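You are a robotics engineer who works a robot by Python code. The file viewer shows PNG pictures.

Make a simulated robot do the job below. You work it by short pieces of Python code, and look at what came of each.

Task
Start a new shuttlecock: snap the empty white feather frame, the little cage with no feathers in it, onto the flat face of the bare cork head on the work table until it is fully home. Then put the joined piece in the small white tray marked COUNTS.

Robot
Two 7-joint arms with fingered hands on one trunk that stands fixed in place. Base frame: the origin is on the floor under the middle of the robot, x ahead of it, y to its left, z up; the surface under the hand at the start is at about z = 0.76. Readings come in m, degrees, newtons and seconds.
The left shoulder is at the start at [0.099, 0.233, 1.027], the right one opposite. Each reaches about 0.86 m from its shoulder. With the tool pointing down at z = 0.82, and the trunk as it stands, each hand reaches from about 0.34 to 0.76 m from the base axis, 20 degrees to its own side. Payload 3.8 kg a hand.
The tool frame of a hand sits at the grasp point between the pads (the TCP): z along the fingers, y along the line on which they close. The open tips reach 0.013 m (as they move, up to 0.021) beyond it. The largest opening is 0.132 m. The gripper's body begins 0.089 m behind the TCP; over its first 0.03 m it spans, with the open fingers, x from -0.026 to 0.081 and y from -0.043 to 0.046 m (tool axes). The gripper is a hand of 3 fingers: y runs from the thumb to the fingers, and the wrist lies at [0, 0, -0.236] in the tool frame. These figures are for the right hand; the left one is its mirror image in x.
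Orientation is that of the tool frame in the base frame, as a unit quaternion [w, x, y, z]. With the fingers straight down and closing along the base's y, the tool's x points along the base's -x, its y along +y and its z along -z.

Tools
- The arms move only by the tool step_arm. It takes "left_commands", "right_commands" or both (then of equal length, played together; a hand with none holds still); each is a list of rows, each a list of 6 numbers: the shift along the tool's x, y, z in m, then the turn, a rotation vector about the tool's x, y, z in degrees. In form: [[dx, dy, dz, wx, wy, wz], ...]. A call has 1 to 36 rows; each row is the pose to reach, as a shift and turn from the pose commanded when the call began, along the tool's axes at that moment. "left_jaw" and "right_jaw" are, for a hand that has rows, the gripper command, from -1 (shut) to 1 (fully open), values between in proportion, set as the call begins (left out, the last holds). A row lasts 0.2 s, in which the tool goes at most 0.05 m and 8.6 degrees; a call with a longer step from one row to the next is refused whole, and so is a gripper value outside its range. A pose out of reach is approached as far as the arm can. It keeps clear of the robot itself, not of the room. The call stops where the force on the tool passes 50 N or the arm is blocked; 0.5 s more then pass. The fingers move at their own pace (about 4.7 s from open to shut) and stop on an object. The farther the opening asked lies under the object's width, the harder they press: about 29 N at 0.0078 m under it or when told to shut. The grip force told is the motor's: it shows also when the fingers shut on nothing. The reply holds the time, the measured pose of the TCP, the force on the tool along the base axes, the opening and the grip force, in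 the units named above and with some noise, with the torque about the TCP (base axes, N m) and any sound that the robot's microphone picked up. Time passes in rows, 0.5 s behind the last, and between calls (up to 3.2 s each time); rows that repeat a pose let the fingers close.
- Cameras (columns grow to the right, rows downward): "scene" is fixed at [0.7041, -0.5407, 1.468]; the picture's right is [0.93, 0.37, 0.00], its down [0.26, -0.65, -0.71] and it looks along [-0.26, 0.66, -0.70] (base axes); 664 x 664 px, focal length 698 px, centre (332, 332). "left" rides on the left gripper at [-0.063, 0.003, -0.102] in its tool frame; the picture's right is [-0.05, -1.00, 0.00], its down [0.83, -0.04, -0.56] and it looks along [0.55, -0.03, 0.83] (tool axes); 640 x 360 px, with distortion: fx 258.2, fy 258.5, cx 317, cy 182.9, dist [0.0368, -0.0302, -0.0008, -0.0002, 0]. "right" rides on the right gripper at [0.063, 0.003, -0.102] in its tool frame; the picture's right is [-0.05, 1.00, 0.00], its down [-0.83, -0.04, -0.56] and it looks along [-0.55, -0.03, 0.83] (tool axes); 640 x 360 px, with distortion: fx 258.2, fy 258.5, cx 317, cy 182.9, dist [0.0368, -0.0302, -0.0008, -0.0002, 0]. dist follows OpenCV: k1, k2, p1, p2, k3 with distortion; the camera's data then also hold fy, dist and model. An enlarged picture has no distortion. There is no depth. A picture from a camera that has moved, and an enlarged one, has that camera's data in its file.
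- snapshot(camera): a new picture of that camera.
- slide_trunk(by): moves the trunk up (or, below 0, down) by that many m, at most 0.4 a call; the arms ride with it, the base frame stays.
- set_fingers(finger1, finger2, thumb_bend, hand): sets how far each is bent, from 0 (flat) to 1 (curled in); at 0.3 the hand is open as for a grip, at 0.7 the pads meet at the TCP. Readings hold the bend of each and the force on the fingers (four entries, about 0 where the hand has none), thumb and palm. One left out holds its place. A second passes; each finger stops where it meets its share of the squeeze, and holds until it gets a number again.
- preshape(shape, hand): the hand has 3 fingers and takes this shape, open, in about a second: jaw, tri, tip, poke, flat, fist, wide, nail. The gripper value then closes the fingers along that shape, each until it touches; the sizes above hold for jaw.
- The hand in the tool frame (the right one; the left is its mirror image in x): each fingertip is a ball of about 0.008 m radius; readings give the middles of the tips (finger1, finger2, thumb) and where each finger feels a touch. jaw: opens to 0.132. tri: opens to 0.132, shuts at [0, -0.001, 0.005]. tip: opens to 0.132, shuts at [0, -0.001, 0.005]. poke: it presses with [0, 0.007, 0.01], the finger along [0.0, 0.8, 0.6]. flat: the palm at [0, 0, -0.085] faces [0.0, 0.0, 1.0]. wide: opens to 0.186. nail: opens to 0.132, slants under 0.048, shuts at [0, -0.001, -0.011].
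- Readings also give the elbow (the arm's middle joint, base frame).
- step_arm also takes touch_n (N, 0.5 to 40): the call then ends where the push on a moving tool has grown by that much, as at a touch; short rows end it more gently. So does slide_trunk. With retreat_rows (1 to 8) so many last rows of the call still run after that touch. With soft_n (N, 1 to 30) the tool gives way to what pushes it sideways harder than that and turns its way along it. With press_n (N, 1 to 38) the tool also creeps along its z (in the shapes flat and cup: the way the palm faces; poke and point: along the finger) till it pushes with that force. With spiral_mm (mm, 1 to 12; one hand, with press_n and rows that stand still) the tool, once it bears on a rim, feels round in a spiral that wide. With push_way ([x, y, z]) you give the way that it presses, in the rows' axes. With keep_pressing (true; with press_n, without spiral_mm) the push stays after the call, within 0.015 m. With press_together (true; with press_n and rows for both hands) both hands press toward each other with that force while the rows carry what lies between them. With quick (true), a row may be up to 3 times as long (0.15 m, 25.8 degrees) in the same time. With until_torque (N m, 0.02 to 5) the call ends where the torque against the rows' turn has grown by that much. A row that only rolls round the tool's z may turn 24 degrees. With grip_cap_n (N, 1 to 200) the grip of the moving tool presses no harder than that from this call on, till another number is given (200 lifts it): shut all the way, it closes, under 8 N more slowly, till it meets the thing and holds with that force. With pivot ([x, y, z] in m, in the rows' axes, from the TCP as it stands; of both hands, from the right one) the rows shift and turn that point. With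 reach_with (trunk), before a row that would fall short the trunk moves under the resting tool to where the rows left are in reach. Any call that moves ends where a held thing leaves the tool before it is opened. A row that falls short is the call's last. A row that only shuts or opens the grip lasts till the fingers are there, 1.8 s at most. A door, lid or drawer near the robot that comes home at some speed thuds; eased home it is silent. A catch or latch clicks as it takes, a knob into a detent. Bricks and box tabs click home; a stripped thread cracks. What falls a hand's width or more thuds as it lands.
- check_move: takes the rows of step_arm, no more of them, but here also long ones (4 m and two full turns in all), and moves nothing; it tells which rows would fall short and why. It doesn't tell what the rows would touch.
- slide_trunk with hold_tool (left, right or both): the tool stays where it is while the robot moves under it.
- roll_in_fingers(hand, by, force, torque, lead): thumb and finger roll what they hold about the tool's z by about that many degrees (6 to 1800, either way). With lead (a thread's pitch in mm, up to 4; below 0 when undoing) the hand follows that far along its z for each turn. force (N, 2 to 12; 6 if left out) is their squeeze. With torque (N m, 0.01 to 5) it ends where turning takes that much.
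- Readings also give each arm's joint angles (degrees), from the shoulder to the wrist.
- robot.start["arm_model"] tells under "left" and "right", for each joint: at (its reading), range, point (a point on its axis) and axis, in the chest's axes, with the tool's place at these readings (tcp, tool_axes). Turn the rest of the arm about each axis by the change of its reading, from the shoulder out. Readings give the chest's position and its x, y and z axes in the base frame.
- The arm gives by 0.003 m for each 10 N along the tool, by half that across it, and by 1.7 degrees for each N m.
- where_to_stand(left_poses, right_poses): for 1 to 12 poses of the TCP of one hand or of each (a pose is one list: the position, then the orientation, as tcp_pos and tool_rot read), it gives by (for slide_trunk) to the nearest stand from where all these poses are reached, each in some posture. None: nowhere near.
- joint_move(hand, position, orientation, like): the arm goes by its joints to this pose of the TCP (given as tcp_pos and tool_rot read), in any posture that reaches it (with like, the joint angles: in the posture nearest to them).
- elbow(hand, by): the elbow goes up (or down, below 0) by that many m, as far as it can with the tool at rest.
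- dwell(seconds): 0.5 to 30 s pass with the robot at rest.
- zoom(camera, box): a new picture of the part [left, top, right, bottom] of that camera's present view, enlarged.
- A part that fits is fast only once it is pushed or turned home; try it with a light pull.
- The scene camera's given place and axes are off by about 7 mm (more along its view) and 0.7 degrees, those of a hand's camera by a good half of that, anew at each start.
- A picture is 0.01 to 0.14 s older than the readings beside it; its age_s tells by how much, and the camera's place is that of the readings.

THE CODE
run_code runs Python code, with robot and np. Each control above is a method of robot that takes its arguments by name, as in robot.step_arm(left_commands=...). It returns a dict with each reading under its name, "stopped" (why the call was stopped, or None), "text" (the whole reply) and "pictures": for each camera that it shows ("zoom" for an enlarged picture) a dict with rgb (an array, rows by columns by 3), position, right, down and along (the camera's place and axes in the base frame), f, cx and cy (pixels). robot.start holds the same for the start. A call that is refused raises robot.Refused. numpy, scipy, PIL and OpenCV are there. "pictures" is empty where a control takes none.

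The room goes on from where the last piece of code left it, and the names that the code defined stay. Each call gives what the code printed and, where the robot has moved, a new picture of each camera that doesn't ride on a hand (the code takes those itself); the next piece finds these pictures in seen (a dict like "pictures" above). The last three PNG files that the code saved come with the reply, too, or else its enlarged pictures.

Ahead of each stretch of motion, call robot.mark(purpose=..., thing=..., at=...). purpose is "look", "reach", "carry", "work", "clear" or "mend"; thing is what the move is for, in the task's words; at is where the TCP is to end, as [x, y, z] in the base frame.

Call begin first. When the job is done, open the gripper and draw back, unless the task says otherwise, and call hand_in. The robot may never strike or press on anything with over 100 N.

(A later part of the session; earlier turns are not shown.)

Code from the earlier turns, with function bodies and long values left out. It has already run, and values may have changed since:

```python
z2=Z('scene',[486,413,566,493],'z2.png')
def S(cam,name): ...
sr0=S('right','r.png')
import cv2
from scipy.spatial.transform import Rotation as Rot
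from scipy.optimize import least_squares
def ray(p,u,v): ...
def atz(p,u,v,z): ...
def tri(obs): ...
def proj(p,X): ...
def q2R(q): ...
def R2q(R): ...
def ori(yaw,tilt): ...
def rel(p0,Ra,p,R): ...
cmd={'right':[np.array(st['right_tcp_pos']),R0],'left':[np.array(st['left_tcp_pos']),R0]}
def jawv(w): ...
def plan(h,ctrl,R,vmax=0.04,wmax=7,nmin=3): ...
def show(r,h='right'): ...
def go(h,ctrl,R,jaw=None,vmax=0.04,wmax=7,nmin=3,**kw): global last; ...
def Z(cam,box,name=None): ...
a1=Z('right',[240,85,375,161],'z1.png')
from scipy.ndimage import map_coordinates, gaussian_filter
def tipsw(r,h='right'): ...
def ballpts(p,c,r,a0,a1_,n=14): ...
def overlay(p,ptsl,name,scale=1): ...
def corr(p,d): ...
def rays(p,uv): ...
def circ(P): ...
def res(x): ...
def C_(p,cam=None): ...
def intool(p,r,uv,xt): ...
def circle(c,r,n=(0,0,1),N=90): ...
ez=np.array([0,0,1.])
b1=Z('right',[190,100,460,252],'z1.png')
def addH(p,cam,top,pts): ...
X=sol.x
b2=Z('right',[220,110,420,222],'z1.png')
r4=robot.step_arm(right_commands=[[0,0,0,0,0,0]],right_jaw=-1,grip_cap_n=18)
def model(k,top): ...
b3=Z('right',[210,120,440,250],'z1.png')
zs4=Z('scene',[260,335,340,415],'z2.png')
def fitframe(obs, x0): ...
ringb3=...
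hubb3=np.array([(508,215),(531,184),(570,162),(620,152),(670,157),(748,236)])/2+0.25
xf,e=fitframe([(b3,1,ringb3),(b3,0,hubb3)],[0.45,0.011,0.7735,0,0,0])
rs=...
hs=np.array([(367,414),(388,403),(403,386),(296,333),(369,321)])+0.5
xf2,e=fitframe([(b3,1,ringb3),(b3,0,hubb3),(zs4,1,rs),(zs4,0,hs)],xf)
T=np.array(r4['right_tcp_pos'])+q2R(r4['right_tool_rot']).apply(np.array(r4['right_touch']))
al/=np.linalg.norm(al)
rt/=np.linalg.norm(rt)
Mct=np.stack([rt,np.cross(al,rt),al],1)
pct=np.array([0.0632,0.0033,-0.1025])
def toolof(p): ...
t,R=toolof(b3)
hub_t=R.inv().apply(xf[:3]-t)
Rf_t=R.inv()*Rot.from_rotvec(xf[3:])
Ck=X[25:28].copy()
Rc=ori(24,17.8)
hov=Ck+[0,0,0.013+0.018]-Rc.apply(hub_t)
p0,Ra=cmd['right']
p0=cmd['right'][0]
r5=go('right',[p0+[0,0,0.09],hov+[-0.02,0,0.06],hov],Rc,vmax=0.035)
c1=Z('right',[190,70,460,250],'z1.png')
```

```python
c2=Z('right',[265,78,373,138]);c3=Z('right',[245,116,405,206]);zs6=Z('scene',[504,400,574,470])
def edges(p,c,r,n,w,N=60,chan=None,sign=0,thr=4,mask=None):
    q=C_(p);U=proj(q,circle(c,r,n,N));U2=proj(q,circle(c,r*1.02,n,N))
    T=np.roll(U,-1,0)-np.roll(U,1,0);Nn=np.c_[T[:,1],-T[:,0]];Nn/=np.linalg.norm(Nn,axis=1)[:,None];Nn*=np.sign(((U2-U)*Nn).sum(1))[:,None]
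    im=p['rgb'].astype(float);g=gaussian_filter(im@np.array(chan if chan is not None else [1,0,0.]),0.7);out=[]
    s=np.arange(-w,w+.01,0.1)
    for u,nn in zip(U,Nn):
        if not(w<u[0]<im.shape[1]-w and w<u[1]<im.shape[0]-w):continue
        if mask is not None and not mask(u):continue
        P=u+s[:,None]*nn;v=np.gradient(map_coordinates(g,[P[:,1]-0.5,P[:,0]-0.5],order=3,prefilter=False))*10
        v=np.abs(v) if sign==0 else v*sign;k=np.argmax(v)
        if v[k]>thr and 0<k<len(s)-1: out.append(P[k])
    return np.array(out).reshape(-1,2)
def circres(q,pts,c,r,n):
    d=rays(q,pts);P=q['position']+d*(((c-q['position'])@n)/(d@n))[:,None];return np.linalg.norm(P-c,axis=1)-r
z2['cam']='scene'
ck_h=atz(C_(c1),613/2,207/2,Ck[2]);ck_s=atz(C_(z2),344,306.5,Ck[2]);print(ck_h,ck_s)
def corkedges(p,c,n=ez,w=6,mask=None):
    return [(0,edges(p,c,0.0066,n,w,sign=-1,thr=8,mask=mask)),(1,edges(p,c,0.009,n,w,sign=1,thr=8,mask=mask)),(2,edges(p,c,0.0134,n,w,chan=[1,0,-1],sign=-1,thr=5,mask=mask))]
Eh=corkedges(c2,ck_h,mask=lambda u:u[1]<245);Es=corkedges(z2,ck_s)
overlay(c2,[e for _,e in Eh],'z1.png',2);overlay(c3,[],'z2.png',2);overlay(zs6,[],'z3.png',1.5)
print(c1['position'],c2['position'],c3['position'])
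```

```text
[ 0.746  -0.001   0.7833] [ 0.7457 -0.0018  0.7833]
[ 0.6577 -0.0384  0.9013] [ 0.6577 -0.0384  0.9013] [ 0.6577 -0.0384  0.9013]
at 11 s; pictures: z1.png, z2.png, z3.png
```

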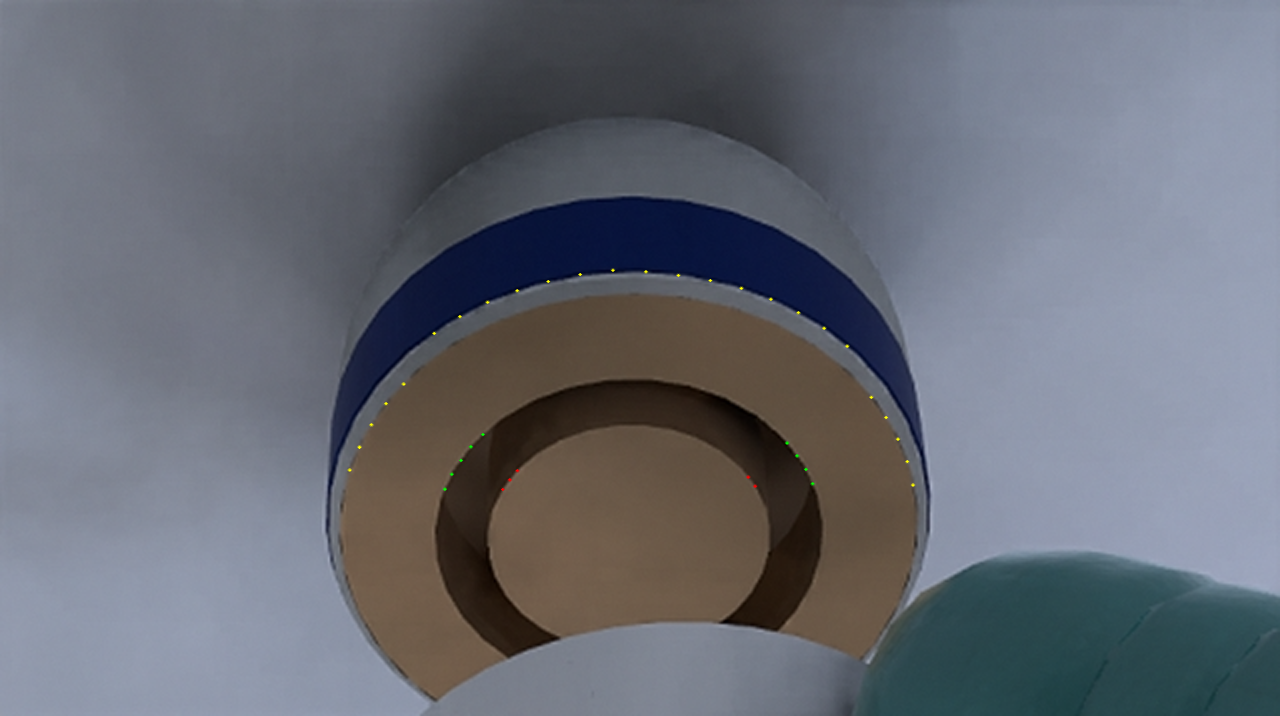

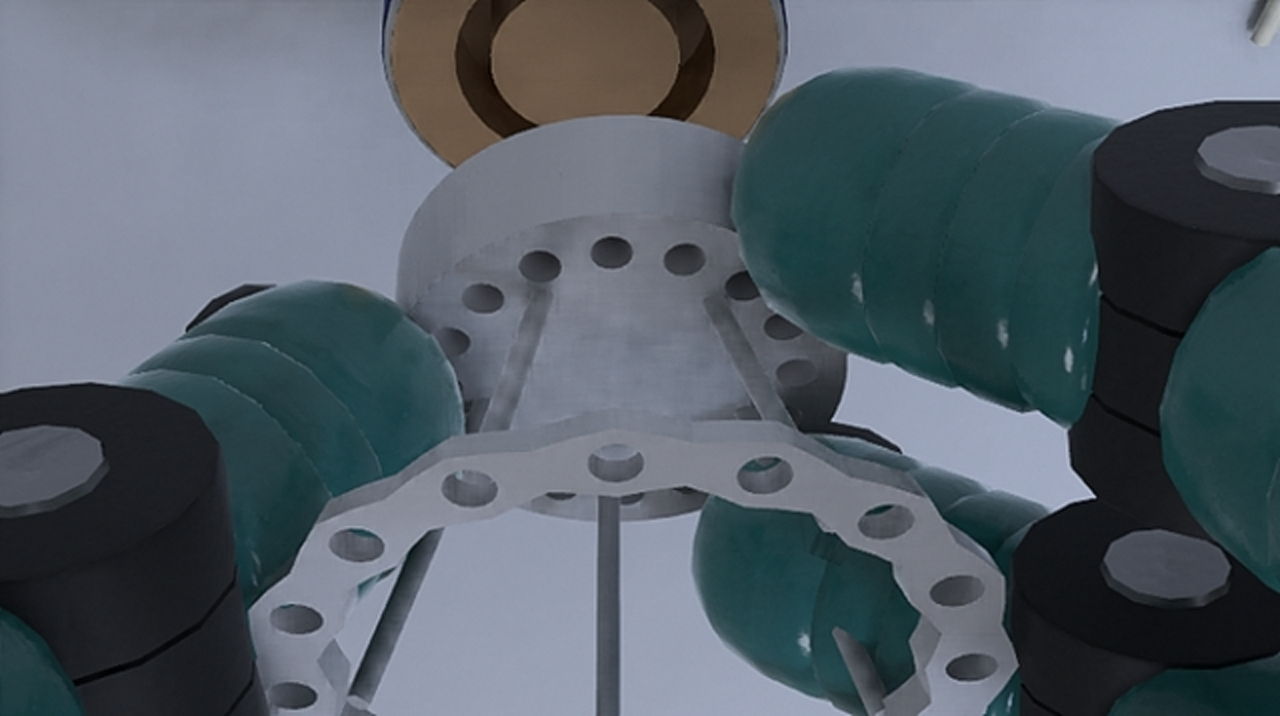

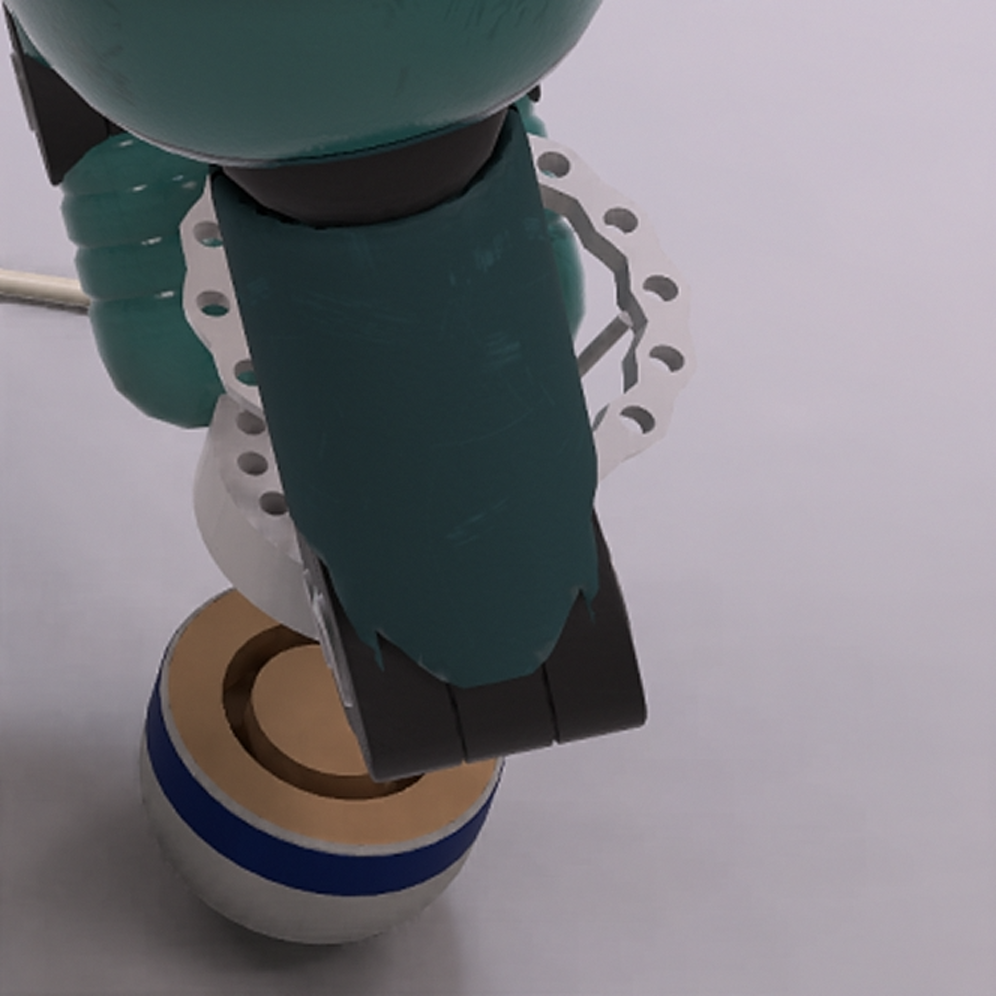

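```python
ck_h=atz(C_(c2),629/2,538/2,Ck[2]);print(ck_h)
def corkedges(p,c,n=ez,w=6,mask=None,rr=(0.0065,0.0089)):
    return [(0,edges(p,c,rr[0],n,w,sign=-1,thr=5,mask=mask)),(1,edges(p,c,rr[1],n,w,sign=1,thr=5,mask=mask))]
Eh=corkedges(c2,ck_h,w=8,mask=lambda u:u[1]<300);Es=corkedges(z2,ck_s)
Es6=corkedges(zs6,ck_s,mask=lambda u:(u[0]<205 and u[1]>425) or u[1]>527)
overlay(c2,[e for _,e in Eh],'z1.png',2);overlay(z2,[e for _,e in Es],'z2.png',1)
ringc1=np.array([(628,413),(703,419),(763,442),(798,477),(806,515),(788,551),(750,580),(698,599),(641,607),(582,604),(528,589),(488,564),(466,530),(469,491),(499,454),(555,426)])/2+0.25
hubc3=np.array([(483,297),(540,265),(611,252),(685,259),(797,373)])/2+0.25
ringc3=np.array([(296,619),(356,545),(469,488),(615,463),(765,475),(886,521),(957,590),(971,666),(291,695)])/2+0.25
rs=np.array([(553,164),(620,220),(659,288),(666,358),(638,419),(212,303)])/1.5+0.33
hs=np.array([(252,462),(274,502),(251,421)])/1.5+0.33
t,R=toolof(c1);x0=np.r_[t+R.apply(hub_t),(R*Rf_t).as_rotvec()]
xh,e=fitframe([(c1,1,ringc1),(c3,0,hubc3),(c3,1,ringc3)],x0);print(xh[:3],Rot.from_rotvec(xh[3:]).apply(ez),e,'in tool',R.inv().apply(xh[:3]-t))
def joint(fobs,cobs,xh,ck,rr=None):
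    L=[]
    for p,top,pts in fobs:
        q=C_(p);U=proj(q,xh[:3]+Rot.from_rotvec(xh[3:]).apply(model(range(16),top)));k=np.argmin(np.linalg.norm(pts[:,None]-U[None],axis=2),1);L.append((q,top,pts,k))
    LC=[(C_(p),i,pts) for p,E in cobs for i,pts in E if len(pts)]
    def f(x):
        out=[];n=np.r_[x[9:11],1];n/=np.linalg.norm(n)
        for q,top,pts,k in L:
            o=x[11:14] if q['cam']=='scene' else 0
            out.append(((proj(q,x[:3]+o+Rot.from_rotvec(x[3:6]).apply(model(k,top)))-pts)/q['f']*np.dot(x[:3]-q['position'],q['along'])).ravel()/0.0001)
        for q,i,pts in LC:
            o=x[11:14] if q['cam']=='scene' else 0
            out.append(circres(q,pts,x[6:9]+o,x[14+i],n)/0.00015)
        out.append(x[11:14]/0.001)
        return np.concatenate(out)
    s=least_squares(f,np.r_[xh,ck,0,0,0,0,0,0.0065,0.0089],x_scale=0.001,loss='soft_l1');x=s.x
    Cv=np.linalg.inv(s.jac.T@s.jac);A=np.zeros((3,len(x)));A[:,:3]=np.eye(3);A[:,6:9]=-np.eye(3)
    print('rms',np.sqrt(np.mean(s.fun**2)),'hub',x[:3],'axis',Rot.from_rotvec(x[3:6]).apply(ez),'cork',x[6:9],'n',x[9:11],'off',x[11:14],'r',x[14:]*1000)
    print('hub-cork mm',(x[:3]-x[6:9])*1000,'sd',np.sqrt(np.diag(A@Cv@A.T))*1000);return x
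xj=joint([(c1,1,ringc1),(c3,0,hubc3),(c3,1,ringc3),(zs6,1,rs),(zs6,0,hs)],[(c2,Eh),(z2,Es),(zs6,Es6)],xh,ck_h)
xj1=joint([(c1,1,ringc1),(c3,0,hubc3),(c3,1,ringc3),(zs6,1,rs),(zs6,0,hs)],[(c2,Eh),(zs6,Es6)],xh,ck_h)
```

```text
[ 0.7467 -0.0008  0.7833]
[ 0.7443 -0.0002  0.8155] [ 0.0046 -0.0035  1.    ] 0.04801260206117361 in tool [-0.0006  0.0033  0.0081]
rms 0.3462024586223084 hub [ 0.7443 -0.0002  0.8155] axis [ 0.0053 -0.0036  1.    ] cork [ 0.7468 -0.0008  0.7834] n [0.0025 0.0033] off [-0.0011 -0.0009 -0.0002] r [6.5887 9.0305]
hub-cork mm [-2.4651  0.5725 32.1036] sd [0.0477 0.0478 0.0845]
rms 0.417310355617852 hub [ 0.7443 -0.0002  0.8155] axis [ 0.0054 -0.0036  1.    ] cork [ 0.7468 -0.0008  0.7834] n [0.0014 0.0009] off [-0.0011 -0.0008 -0.0002] r [6.5903 9.0371]
hub-cork mm [-2.4728  0.5662 32.0945] sd [0.0597 0.0509 0.0967]
at 11 s; pictures: z1.png, z2.png
```

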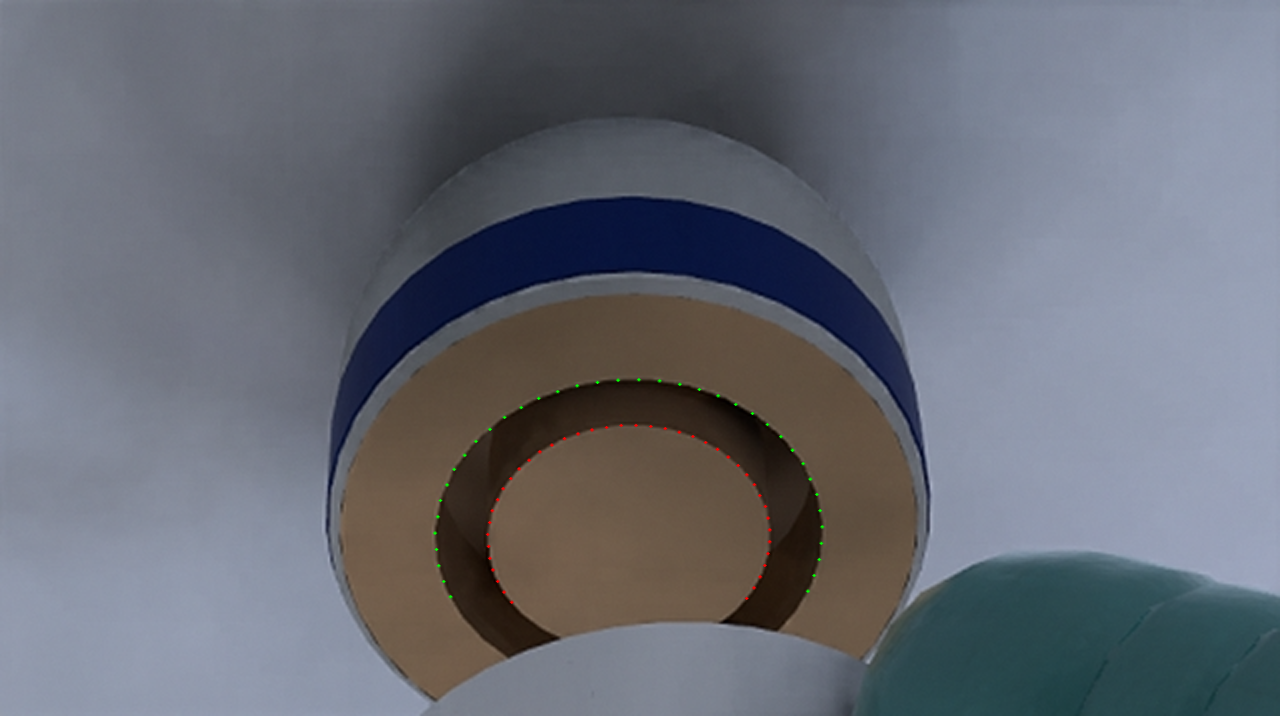

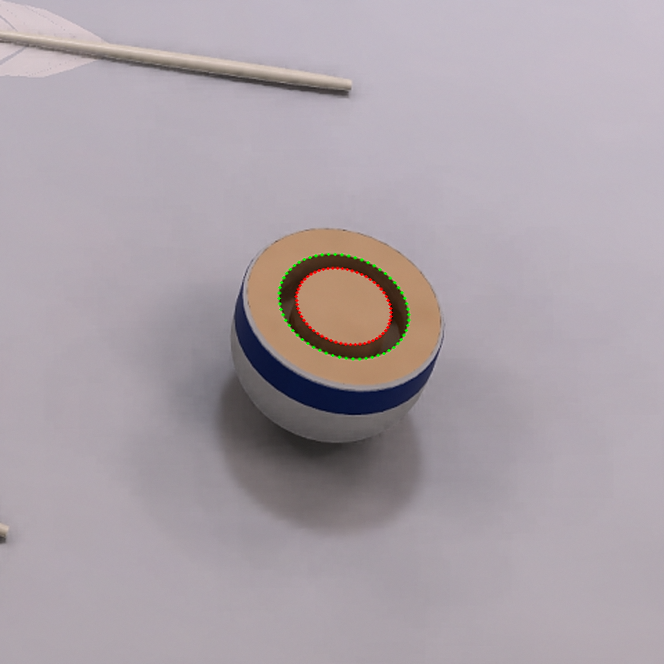

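```python
ckh=xj[6:9].copy();cks=ckh+xj[11:14]
def near(p,c,r,frac=0.25):
    q=C_(p);d=q['position']-c;d[2]=0;d/=np.linalg.norm(d)
    return lambda u: (atz(q,u[0],u[1],c[2])-c)@d>frac*r
band=[]
for dz,sg in ((-0.001,-1),(-0.0068,1)):
    obs=[(C_(p),c,edges(p,c+dz*ez,0.0139,ez,7,sign=sg,thr=5,mask=near(p,c+dz*ez,0.0139))) for p,c in ((c2,ckh),(z2,cks))]
    s=least_squares(lambda y:np.concatenate([circres(q,pts,c+y[0]*ez,y[1],ez) for q,c,pts in obs])/0.0001,[dz,0.0139],x_scale=0.001,loss='soft_l1')
    print(s.x*1000,np.sqrt(np.mean(s.fun**2)),[len(o[2]) for o in obs]);band.append((s.x[0],s.x[1],sg))
tgt=cmd['right'][0]+np.array([0.0025,-0.0006,-0.0165])
robot.mark(purpose='carry',thing='empty white feather frame',at=[float(x) for x in tgt])
r6=go('right',[tgt+[0,0,0.008],tgt],Rc,vmax=0.006)
d1=Z('right',[220,100,430,240]);d2=Z('right',[265,95,385,163]);zs7=Z('scene',[500,405,570,475])
overlay(d1,[],'z1.png',2);overlay(d2,[],'z2.png',2);overlay(zs7,[],'z3.png',1.5)
```

```text
[-0.6898 13.9864] 0.29980639112566465 [25, 25]
[-6.2431 14.1335] 0.15790742248938477 [25, 25]
stopped None t 12.6
  tcp_pos [0.7472, -0.0067, 0.8051]
  tool_rot [0.152, -0.203, 0.967, 0.031]
  force [-1.0, -0.5, 0.2]
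  wrist_torque [0.02, 0.01, 0.02]
  opening 0.0178
  gripper_force 17.7
  finger forces [11.3, 10.5, 0.0, 0.1, 18.4, 0.2]
  fingertips [[0.0116, 0.0183, 0.0054], [-0.011, 0.0161, 0.0055], [-0.0001, -0.014, 0.003]]
  joint angles [120.7, 21.6, -69.8, 30.4, 81.3, -74.6, -78.7]
  right_touch [[0.008, 0.0149, 0.0055], [-0.0081, 0.0159, 0.0047], [-0.0001, -0.0113, 0.0014]]
  right joints allow a turn about the tool's z of [250.0, -90.0]
at 13 s; pictures: scene, z1.png, z2.png, z3.png
```

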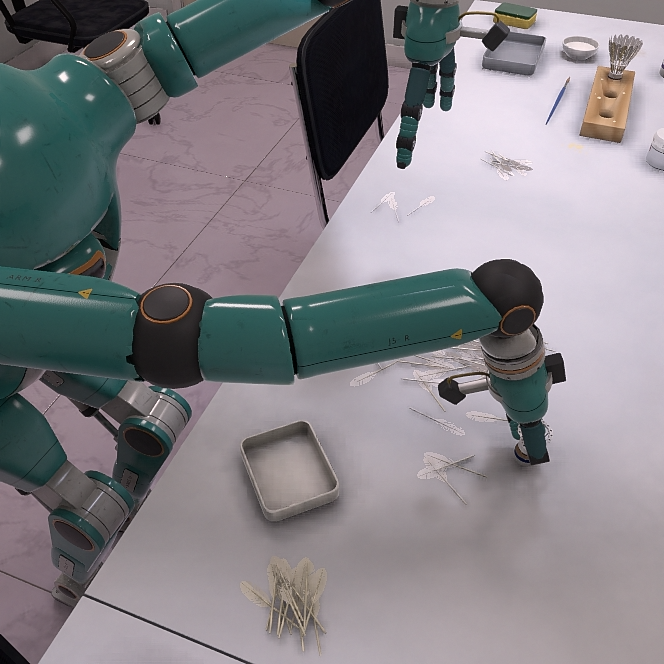

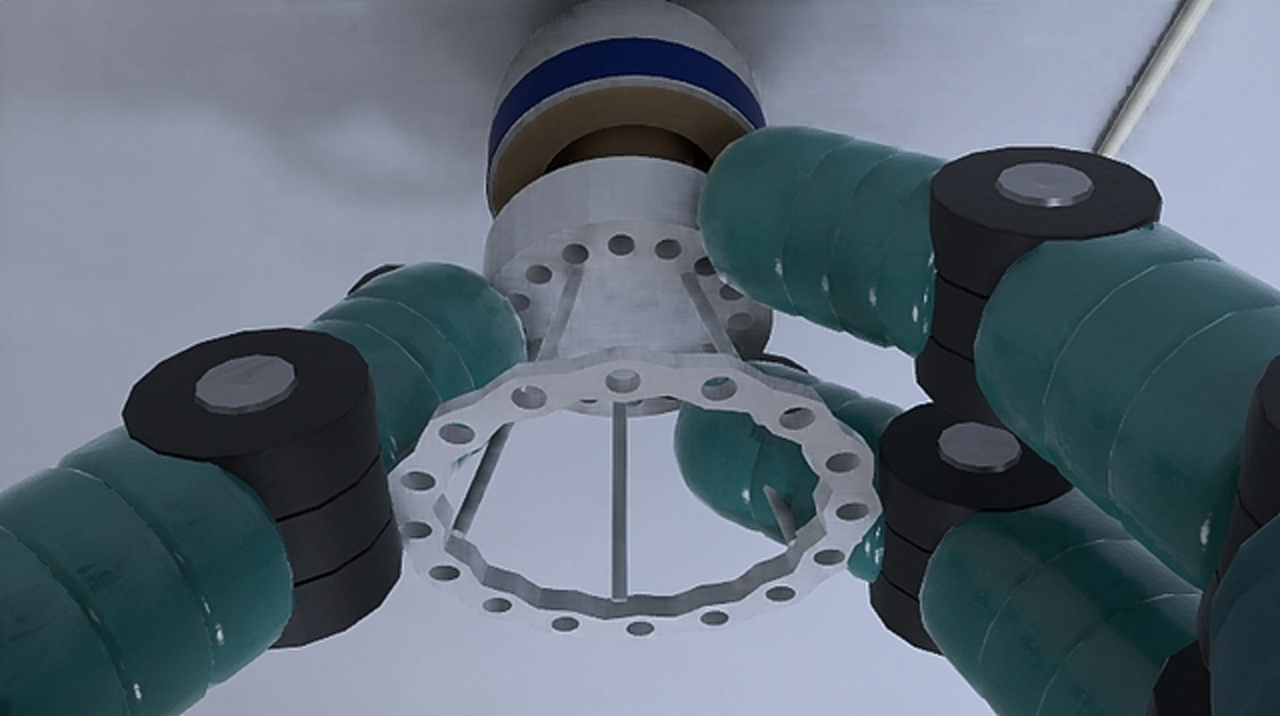

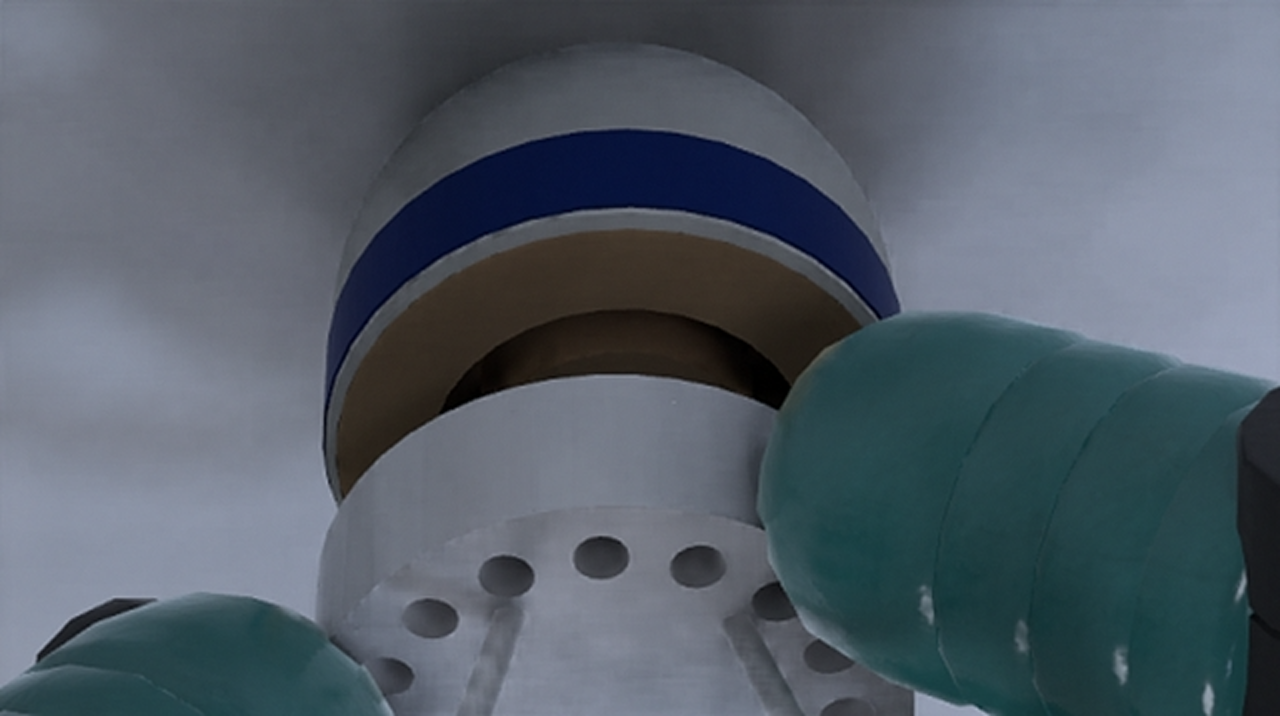

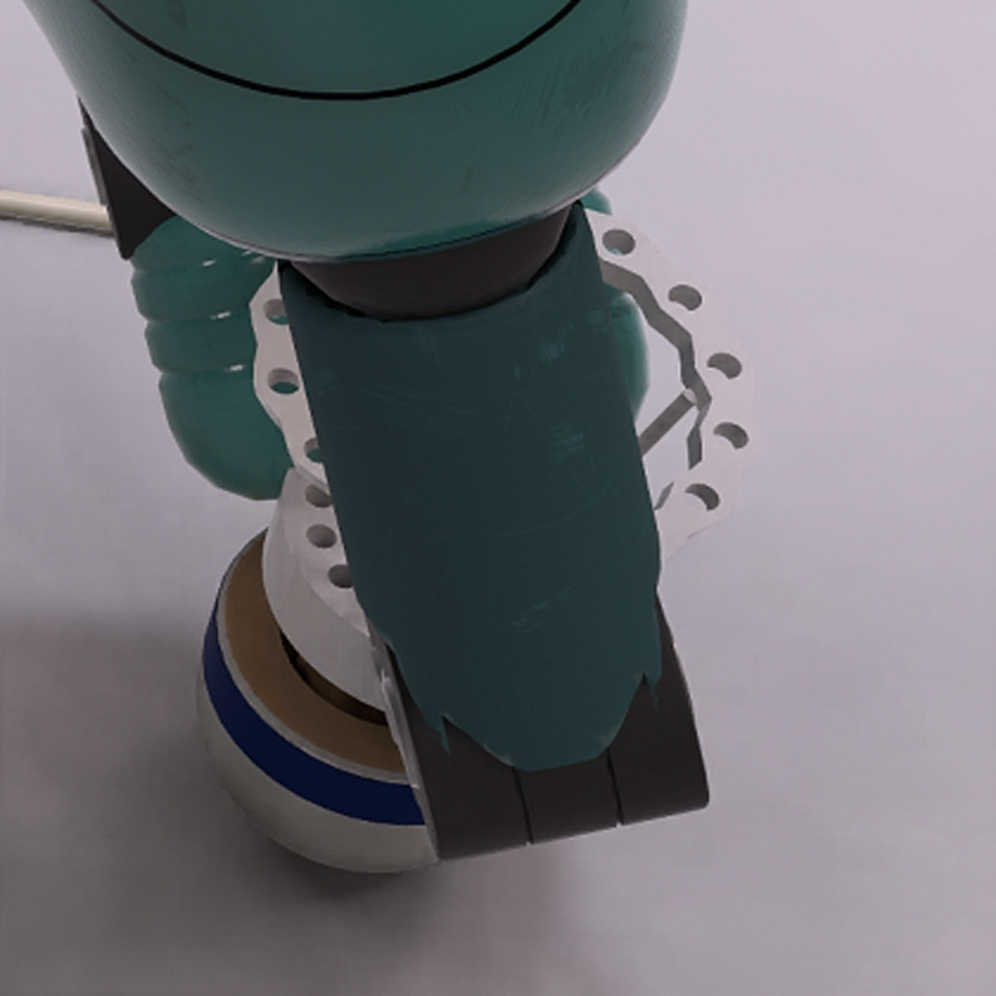

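```python
CC=[(0.0,xj[15],1)]+band
def teal(p):
    im=p['rgb'].astype(int);m=((im[...,1]-im[...,0]>10)&(im[...,2]-im[...,1]<14)).astype(np.uint8)
    m=cv2.morphologyEx(m,cv2.MORPH_OPEN,np.ones((5,5),np.uint8));return cv2.dilate(m,np.ones((21,21),np.uint8))
def cedges(p,c,n=ez,w=6,extra=lambda u:True,use=(0,1,2)):
    m=teal(p);E=[]
    for i in use:
        dz,r,sg=CC[i];cc=c+dz*n;nr=near(p,cc,r,0.75 if i==0 else 0.25)
        E.append((i,edges(p,cc,r,n,w,N=90,sign=sg,thr=4,mask=lambda u:nr(u) and not m[int(u[1]),int(u[0])] and extra(u))))
    return E
def joint2(fobs,cobs,xh,ck,nsd=0.005):
    L=[]
    for p,top,pts in fobs:
        q=C_(p);U=proj(q,xh[:3]+(xj[11:14] if p['cam']=='scene' else 0)+Rot.from_rotvec(xh[3:]).apply(model(range(16),top)));k=np.argmin(np.linalg.norm(pts[:,None]-U[None],axis=2),1);L.append((q,top,pts,k))
    LC=[(C_(p),i,pts) for p,E in cobs for i,pts in E if len(pts)]
    def f(x):
        out=[];n=np.r_[x[9:11],1];n/=np.linalg.norm(n)
        for q,top,pts,k in L:
            o=x[11:14] if q['cam']=='scene' else 0
            out.append(((proj(q,x[:3]+o+Rot.from_rotvec(x[3:6]).apply(model(k,top)))-pts)/q['f']*np.dot(x[:3]-q['position'],q['along'])).ravel()/0.0001)
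        for q,i,pts in LC:
            o=x[11:14] if q['cam']=='scene' else 0
            out.append(circres(q,pts,x[6:9]+o+CC[i][0]*n,CC[i][1],n)/0.00015)
        out+=[x[11:14]/0.002,x[9:11]/nsd]
        return np.concatenate(out)
    s=least_squares(f,np.r_[xh,ck,0,0,xj[11:14]],x_scale=0.001,loss='cauchy' if False else 'soft_l1');x=s.x
    Cv=np.linalg.inv(s.jac.T@s.jac);A=np.zeros((3,len(x)));A[:,:3]=np.eye(3);A[:,6:9]=-np.eye(3)
    print('rms',np.sqrt(np.mean(s.fun**2)),'hub',x[:3],'axis',Rot.from_rotvec(x[3:6]).apply(ez),'cork',x[6:9],'n',x[9:11],'off',x[11:14])
    print('hub-cork mm',(x[:3]-x[6:9])*1000,'sd',np.sqrt(np.diag(A@Cv@A.T))*1000);return x
ringd1=np.array([(623,380),(719,388),(796,418),(842,462),(852,511),(829,557),(780,594),(714,618),(640,628),(565,624),(497,605),(444,572),(416,529),(418,481),(457,433),(529,397)])/2+0.25
hubd2=np.array([(431,618),(507,576),(601,557),(698,566)])/2+0.25
rs=np.array([(619,241),(685,297),(724,365),(731,435),(703,497),(283,381)])/1.5+0.33
hs=np.array([(321,536),(342,576),(319,495)])/1.5+0.33
t,R=toolof(d1);x0=np.r_[t+R.apply(hub_t),(R*Rf_t).as_rotvec()]
xh,e=fitframe([(d1,1,ringd1),(d2,0,hubd2)],x0);print(xh[:3],e,'in tool',R.inv().apply(xh[:3]-t))
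Eh2=cedges(d2,ckh,w=9);Es2=cedges(zs7,cks,extra=lambda u:u[0]<250)
xk=joint2([(d1,1,ringd1),(d2,0,hubd2),(zs7,1,rs),(zs7,0,hs)],[(d2,Eh2),(zs7,Es2)],xh,ckh)
Eh2=cedges(d2,xk[6:9],w=5)
xk=joint2([(d1,1,ringd1),(d2,0,hubd2),(zs7,1,rs),(zs7,0,hs)],[(d2,Eh2),(zs7,Es2)],xh,ckh)
overlay(d2,[e for _,e in Eh2]+[proj(C_(d2),circle(xk[:3]-0.008*ez,0.0134))],'z1.png',2);overlay(zs7,[e for _,e in Es2],'z2.png',1)
```

```text
[0.7498 0.0003 0.7983] 0.03400343239461921 in tool [-0.0008  0.0032  0.0082]
rms 0.628762726337336 hub [0.7495 0.0003 0.7984] axis [ 0.0065 -0.0041  1.    ] cork [0.7477 0.0002 0.7829] n [0.0012 0.0001] off [-0.0021 -0.0019  0.0003]
hub-cork mm [ 1.8051  0.03   15.5347] sd [0.0734 0.0901 0.1246]
rms 0.3267900467436356 hub [0.7497 0.0003 0.7983] axis [ 0.0058 -0.0043  1.    ] cork [0.7479 0.0005 0.7826] n [-0.0015 -0.0014] off [-0.0022 -0.0026  0.0012]
hub-cork mm [ 1.7684 -0.1404 15.6635] sd [0.0695 0.0582 0.1073]
at 13 s; pictures: z1.png, z2.png
```

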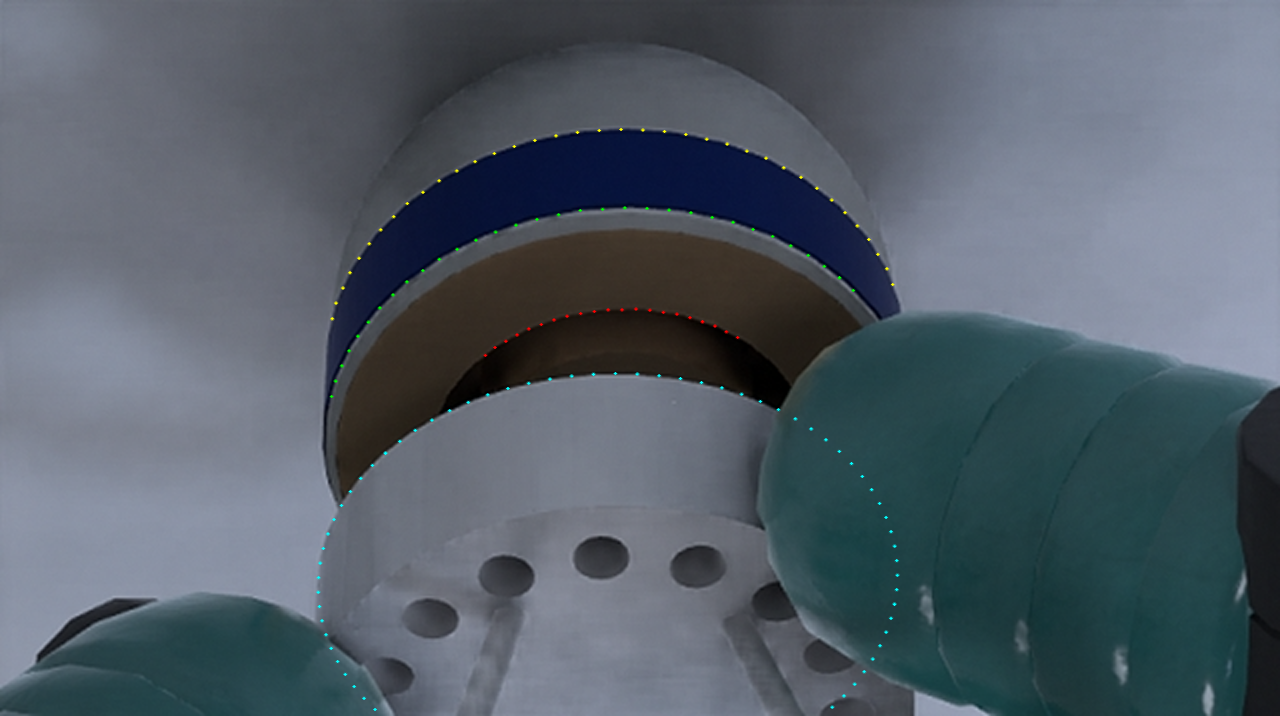

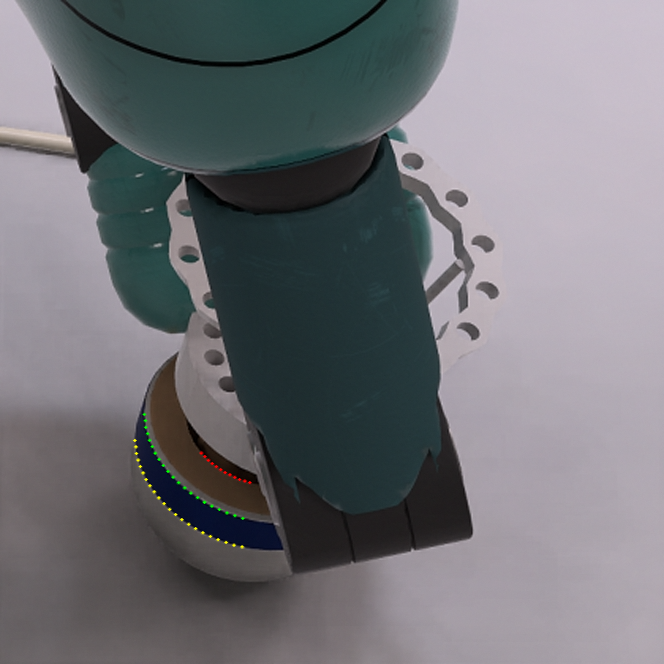

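```python
def track(pa,pts,pb,hw=14,sw=20,guess=(0,0)):
    A=cv2.cvtColor(pa['rgb'],cv2.COLOR_RGB2GRAY).astype(np.float32);B=cv2.cvtColor(pb['rgb'],cv2.COLOR_RGB2GRAY).astype(np.float32);out=[]
    for u,v in pts:
        T=cv2.getRectSubPix(A,(2*hw+1,2*hw+1),(u-0.5,v-0.5));W=cv2.getRectSubPix(B,(2*(hw+sw)+1,)*2,(u-0.5+guess[0],v-0.5+guess[1]))
        M=cv2.matchTemplate(W,T,cv2.TM_CCOEFF_NORMED);j,i=np.unravel_index(M.argmax(),M.shape)
        if M.max()<0.7 or not(0<i<2*sw and 0<j<2*sw): continue
        di=0.5*(M[j,i-1]-M[j,i+1])/(M[j,i-1]-2*M[j,i]+M[j,i+1]);dj=0.5*(M[j-1,i]-M[j+1,i])/(M[j-1,i]-2*M[j,i]+M[j+1,i])
        out.append((u+guess[0]+i-sw+di,v+guess[1]+j-sw+dj))
    return np.array(out)
def measure(nsd=0.005,n0=ez,dc=np.zeros(3)):
    global e1,e2,es
    e1=Z('right',[220,100,430,240]);e2=Z('right',[265,95,385,163]);es=Z('scene',[500,405,570,475])
    overlay(e1,[],'z1.png',2)
    g=track(zs7,[(330,300)],es,hw=170,sw=90)[0]-(330,300)
    fo=[(e1,1,track(d1,ringd1,e1)),(e2,0,track(d2,hubd2,e2,hw=20)),(es,1,track(zs7,rs,es,guess=g,sw=14)),(es,0,track(zs7,hs,es,guess=g,sw=10))]
    fo=[o for o in fo if len(o[2])];print([len(o[2]) for o in fo])
    t,R=toolof(e1);x0=np.r_[t+R.apply(hub_t),(R*Rf_t).as_rotvec()]
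    xh,e=fitframe([o for o in fo if o[0]['cam']=='right'],x0);print('in tool',R.inv().apply(xh[:3]-t),(R.inv()*Rot.from_rotvec(xh[3:])).apply(ez),e)
    ch,cs,n=ckh+dc,cks+dc,n0
    for w in (12,8,5,4):
        Eh=cedges(e2,ch,n,w=w);Es=cedges(es,cs,n,w=min(w,8),extra=lambda u:u[0]<250)
        import io,contextlib
        with contextlib.redirect_stdout(io.StringIO()) as buf: x=joint2(fo,[(e2,Eh),(es,Es)],xh,ch,nsd)
        ch=x[6:9];cs=ch+x[11:14];n=np.r_[x[9:11],1];n/=np.linalg.norm(n)
    print(buf.getvalue(),'cork shift in scene mm',(cs-cks)*1000)
    overlay(e2,[e for _,e in Eh],'z2.png',2);overlay(es,[e for _,e in Es]+[o[2] for o in fo if o[0]['cam']=='scene'],'z3.png',1)
    return x
tgt=cmd['right'][0]+np.array([-0.0017,0.0,-0.001])
robot.mark(purpose='carry',thing='empty white feather frame',at=[float(x) for x in tgt])
r7=go('right',[tgt],Rc,nmin=2)
xk=measure()
```

```text
stopped None t 13.3
  tcp_pos [0.746, -0.0054, 0.8042]
  tool_rot [0.152, -0.203, 0.967, 0.031]
  force [-0.2, -0.1, -0.6]
  wrist_torque [0.01, -0.01, 0.0]
  opening 0.0174
  gripper_force 18.2
  finger forces [11.1, 9.8, 0.1, 0.0, 17.1, 0.1]
  fingertips [[0.0116, 0.0183, 0.0054], [-0.0123, 0.0158, 0.0034], [-0.0001, -0.014, 0.003]]
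  joint angles [120.4, 22.3, -69.9, 32.0, 81.2, -74.6, -77.8]
  right_touch [[0.0082, 0.0147, 0.0067], [-0.0082, 0.0144, 0.0053], [0.0001, -0.01, 0.0023]]
  right joints allow a turn about the tool's z of [250.0, -90.0]
[16, 4, 6, 3]
in tool [-0.0008  0.003   0.0082] [-0.312 -0.013 -0.95 ] 0.04487215569931263
rms 0.458635874904753 hub [ 0.7481 -0.0011  0.7967] axis [ 0.0134 -0.0065  0.9999] cork [ 0.7479 -0.0006  0.7819] n [-0.0008 -0.0011] off [-0.0022 -0.0014  0.0018]
hub-cork mm [ 0.1656 -0.4693 14.7364] sd [0.0776 0.0613 0.109 ]
 cork shift in scene mm [-0.0215 -0.4376  0.5272]
at 13 s; pictures: scene, z1.png, z2.png, z3.png
```

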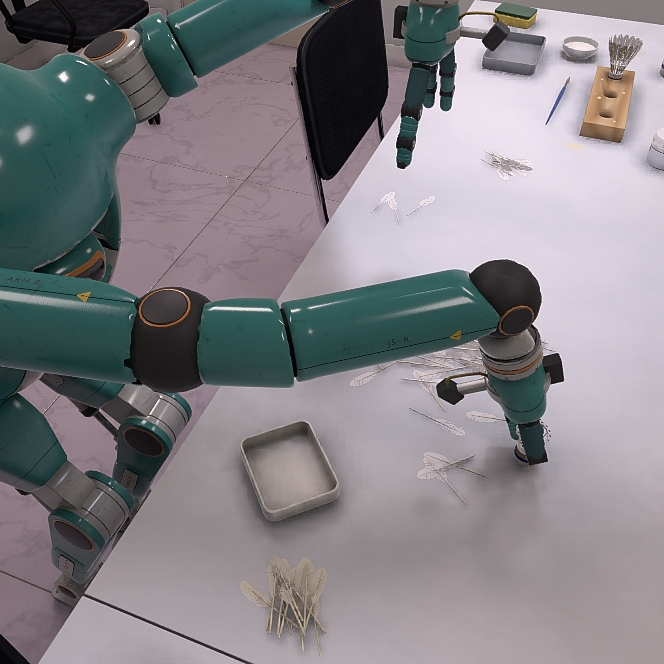

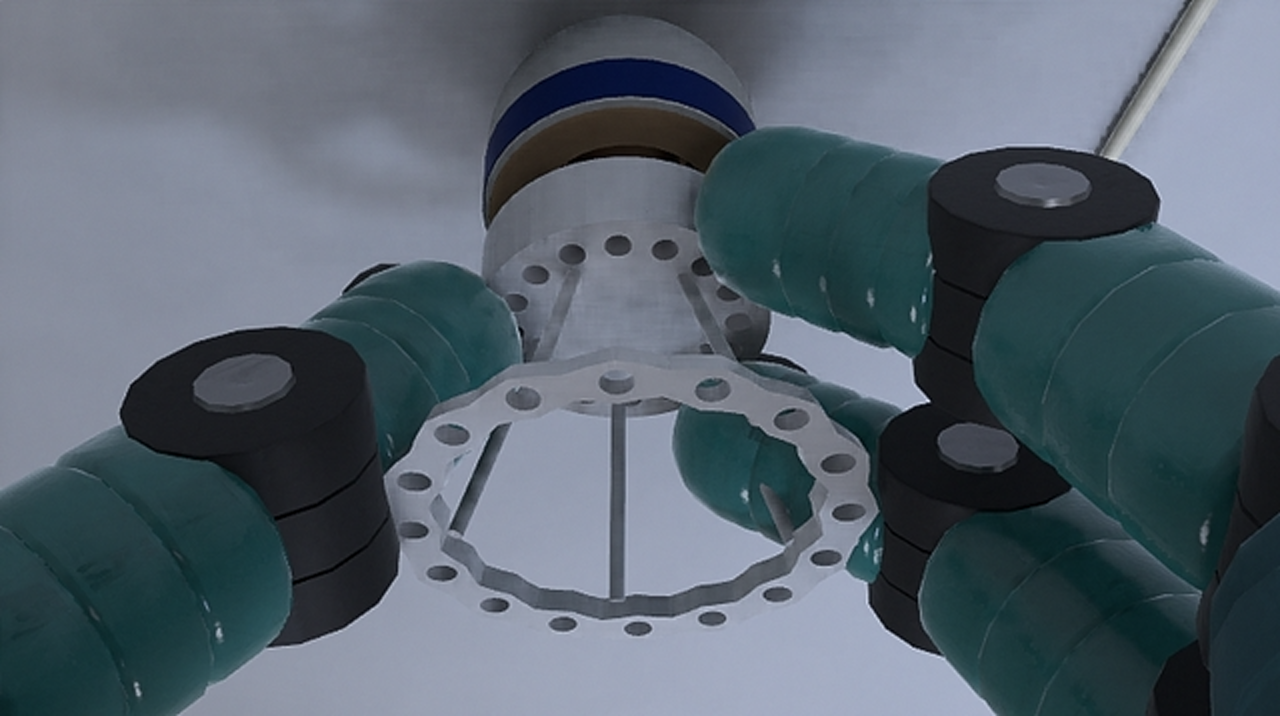

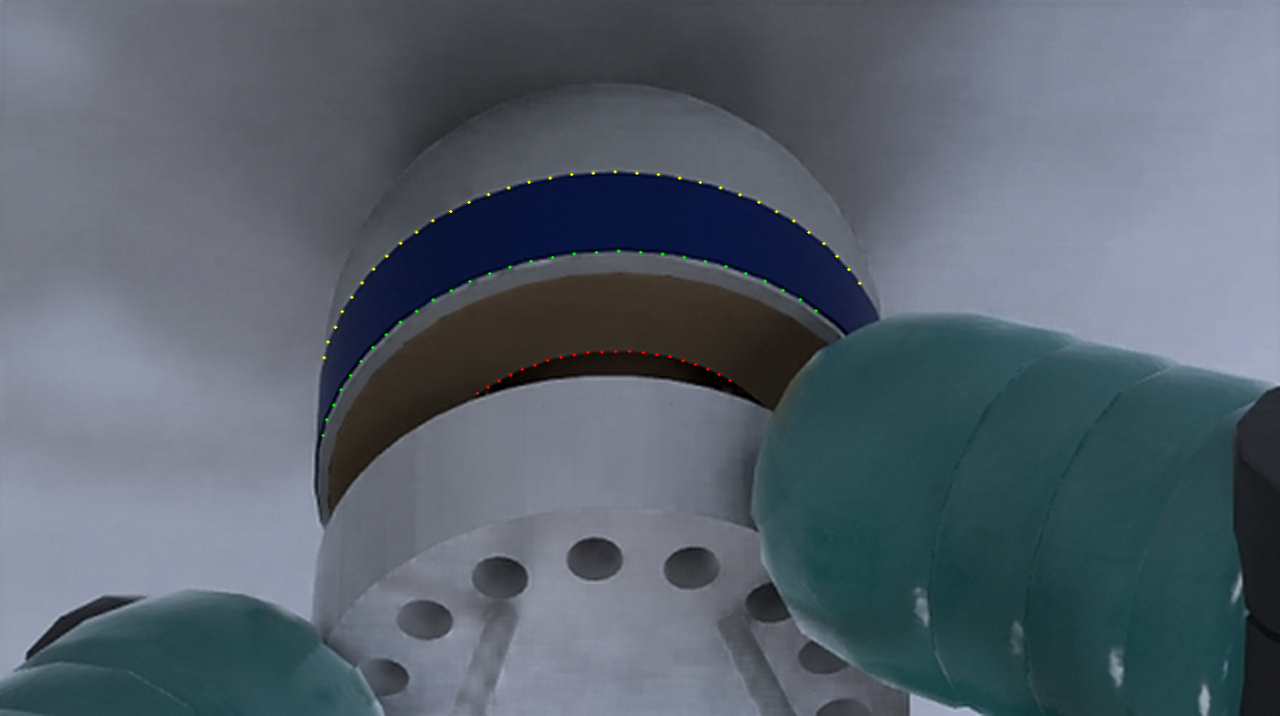

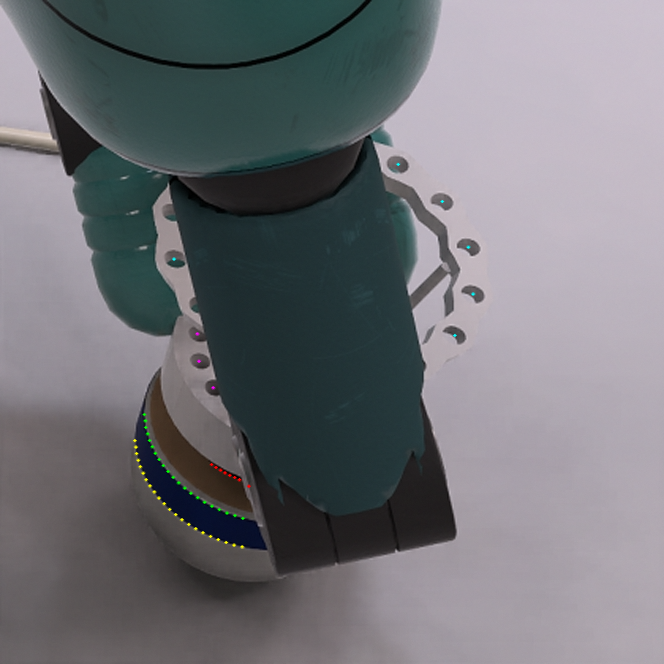

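```python
p0,Ra=cmd['right']
rows=[[float(v) for v in Ra.inv().apply([0,0.0004,-0.0007*i])]+[0,0,0] for i in range(1,11)]
tgt=p0+[0,0.0004,-0.007]
robot.mark(purpose='work',thing='feather frame onto the cork head',at=[float(x) for x in tgt])
r8=robot.step_arm(right_commands=rows,touch_n=2.5);show(r8);print(r8['text'][:300])
xk=measure(nsd=0.05)
```

```text
stopped stopped in row 7 (right hand): the force on the tool changed by as much as was asked; the commanded pose now lies on the row's line, as far along as the tool got t 15.2
  tcp_pos [0.7441, -0.0061, 0.8023]
  tool_rot [0.152, -0.202, 0.967, 0.031]
  force [0.3, -0.2, 1.2]
  wrist_torque [-0.01, 0.03, 0.05]
  opening 0.0175
  gripper_force 17.7
  finger forces [11.3, 10.0, 0.1, 0.0, 17.7, 0.0]
  fingertips [[0.0116, 0.0183, 0.0054], [-0.0123, 0.0158, 0.0034], [0.0, -0.0153, 0.0034]]
  joint angles [120.1, 22.5, -69.8, 32.6, 80.9, -74.5, -77.4]
  right_touch [[0.008, 0.014, 0.0065], [-0.0082, 0.0146, 0.0062], [-0.0006, -0.0101, 0.0019]]
  right joints allow a turn about the tool's z of [250.0, -90.0]
  stopped in row 7 (right hand) the force on the tool changed by as much as was asked; the commanded pose now lies on the row's line, as far along as the tool got
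time_s: 15.2
left_tcp_pos: [0.5279, 0.2277, 1.04]
left_tool_rot: [0.0, 0.0, 1.0, 0.0]
left_force: [0.9, 0.5, 0.1]
left_wrist_torque: [0.02, 0.01, 0.0]
left_opening: 0.1319
left_gripper_force: 0.0
left_shape: jaw
left_bend: [0.3, 0.3, 0.3]
left_finger forces: [0.0, 0.0, 0.1, 0.0, 0.0, 0.0]
left_finge
[16, 4, 6, 3]
in tool [-0.0009  0.003   0.0083] [-0.314  -0.015  -0.9493] 0.05533292296512565
rms 0.5582409063840423 hub [ 0.7467 -0.001   0.796 ] axis [ 0.0152 -0.0106  0.9998] cork [ 0.7476 -0.0012  0.7831] n [ 0.005 -0.011] off [-0.0018 -0.0017  0.0013]
hub-cork mm [-0.9087  0.1564 12.8968] sd [0.0897 0.0669 0.1299]
 cork shift in scene mm [ 0.1283 -1.2819  1.1996]
at 15 s; pictures: scene, z1.png, z2.png, z3.png
```

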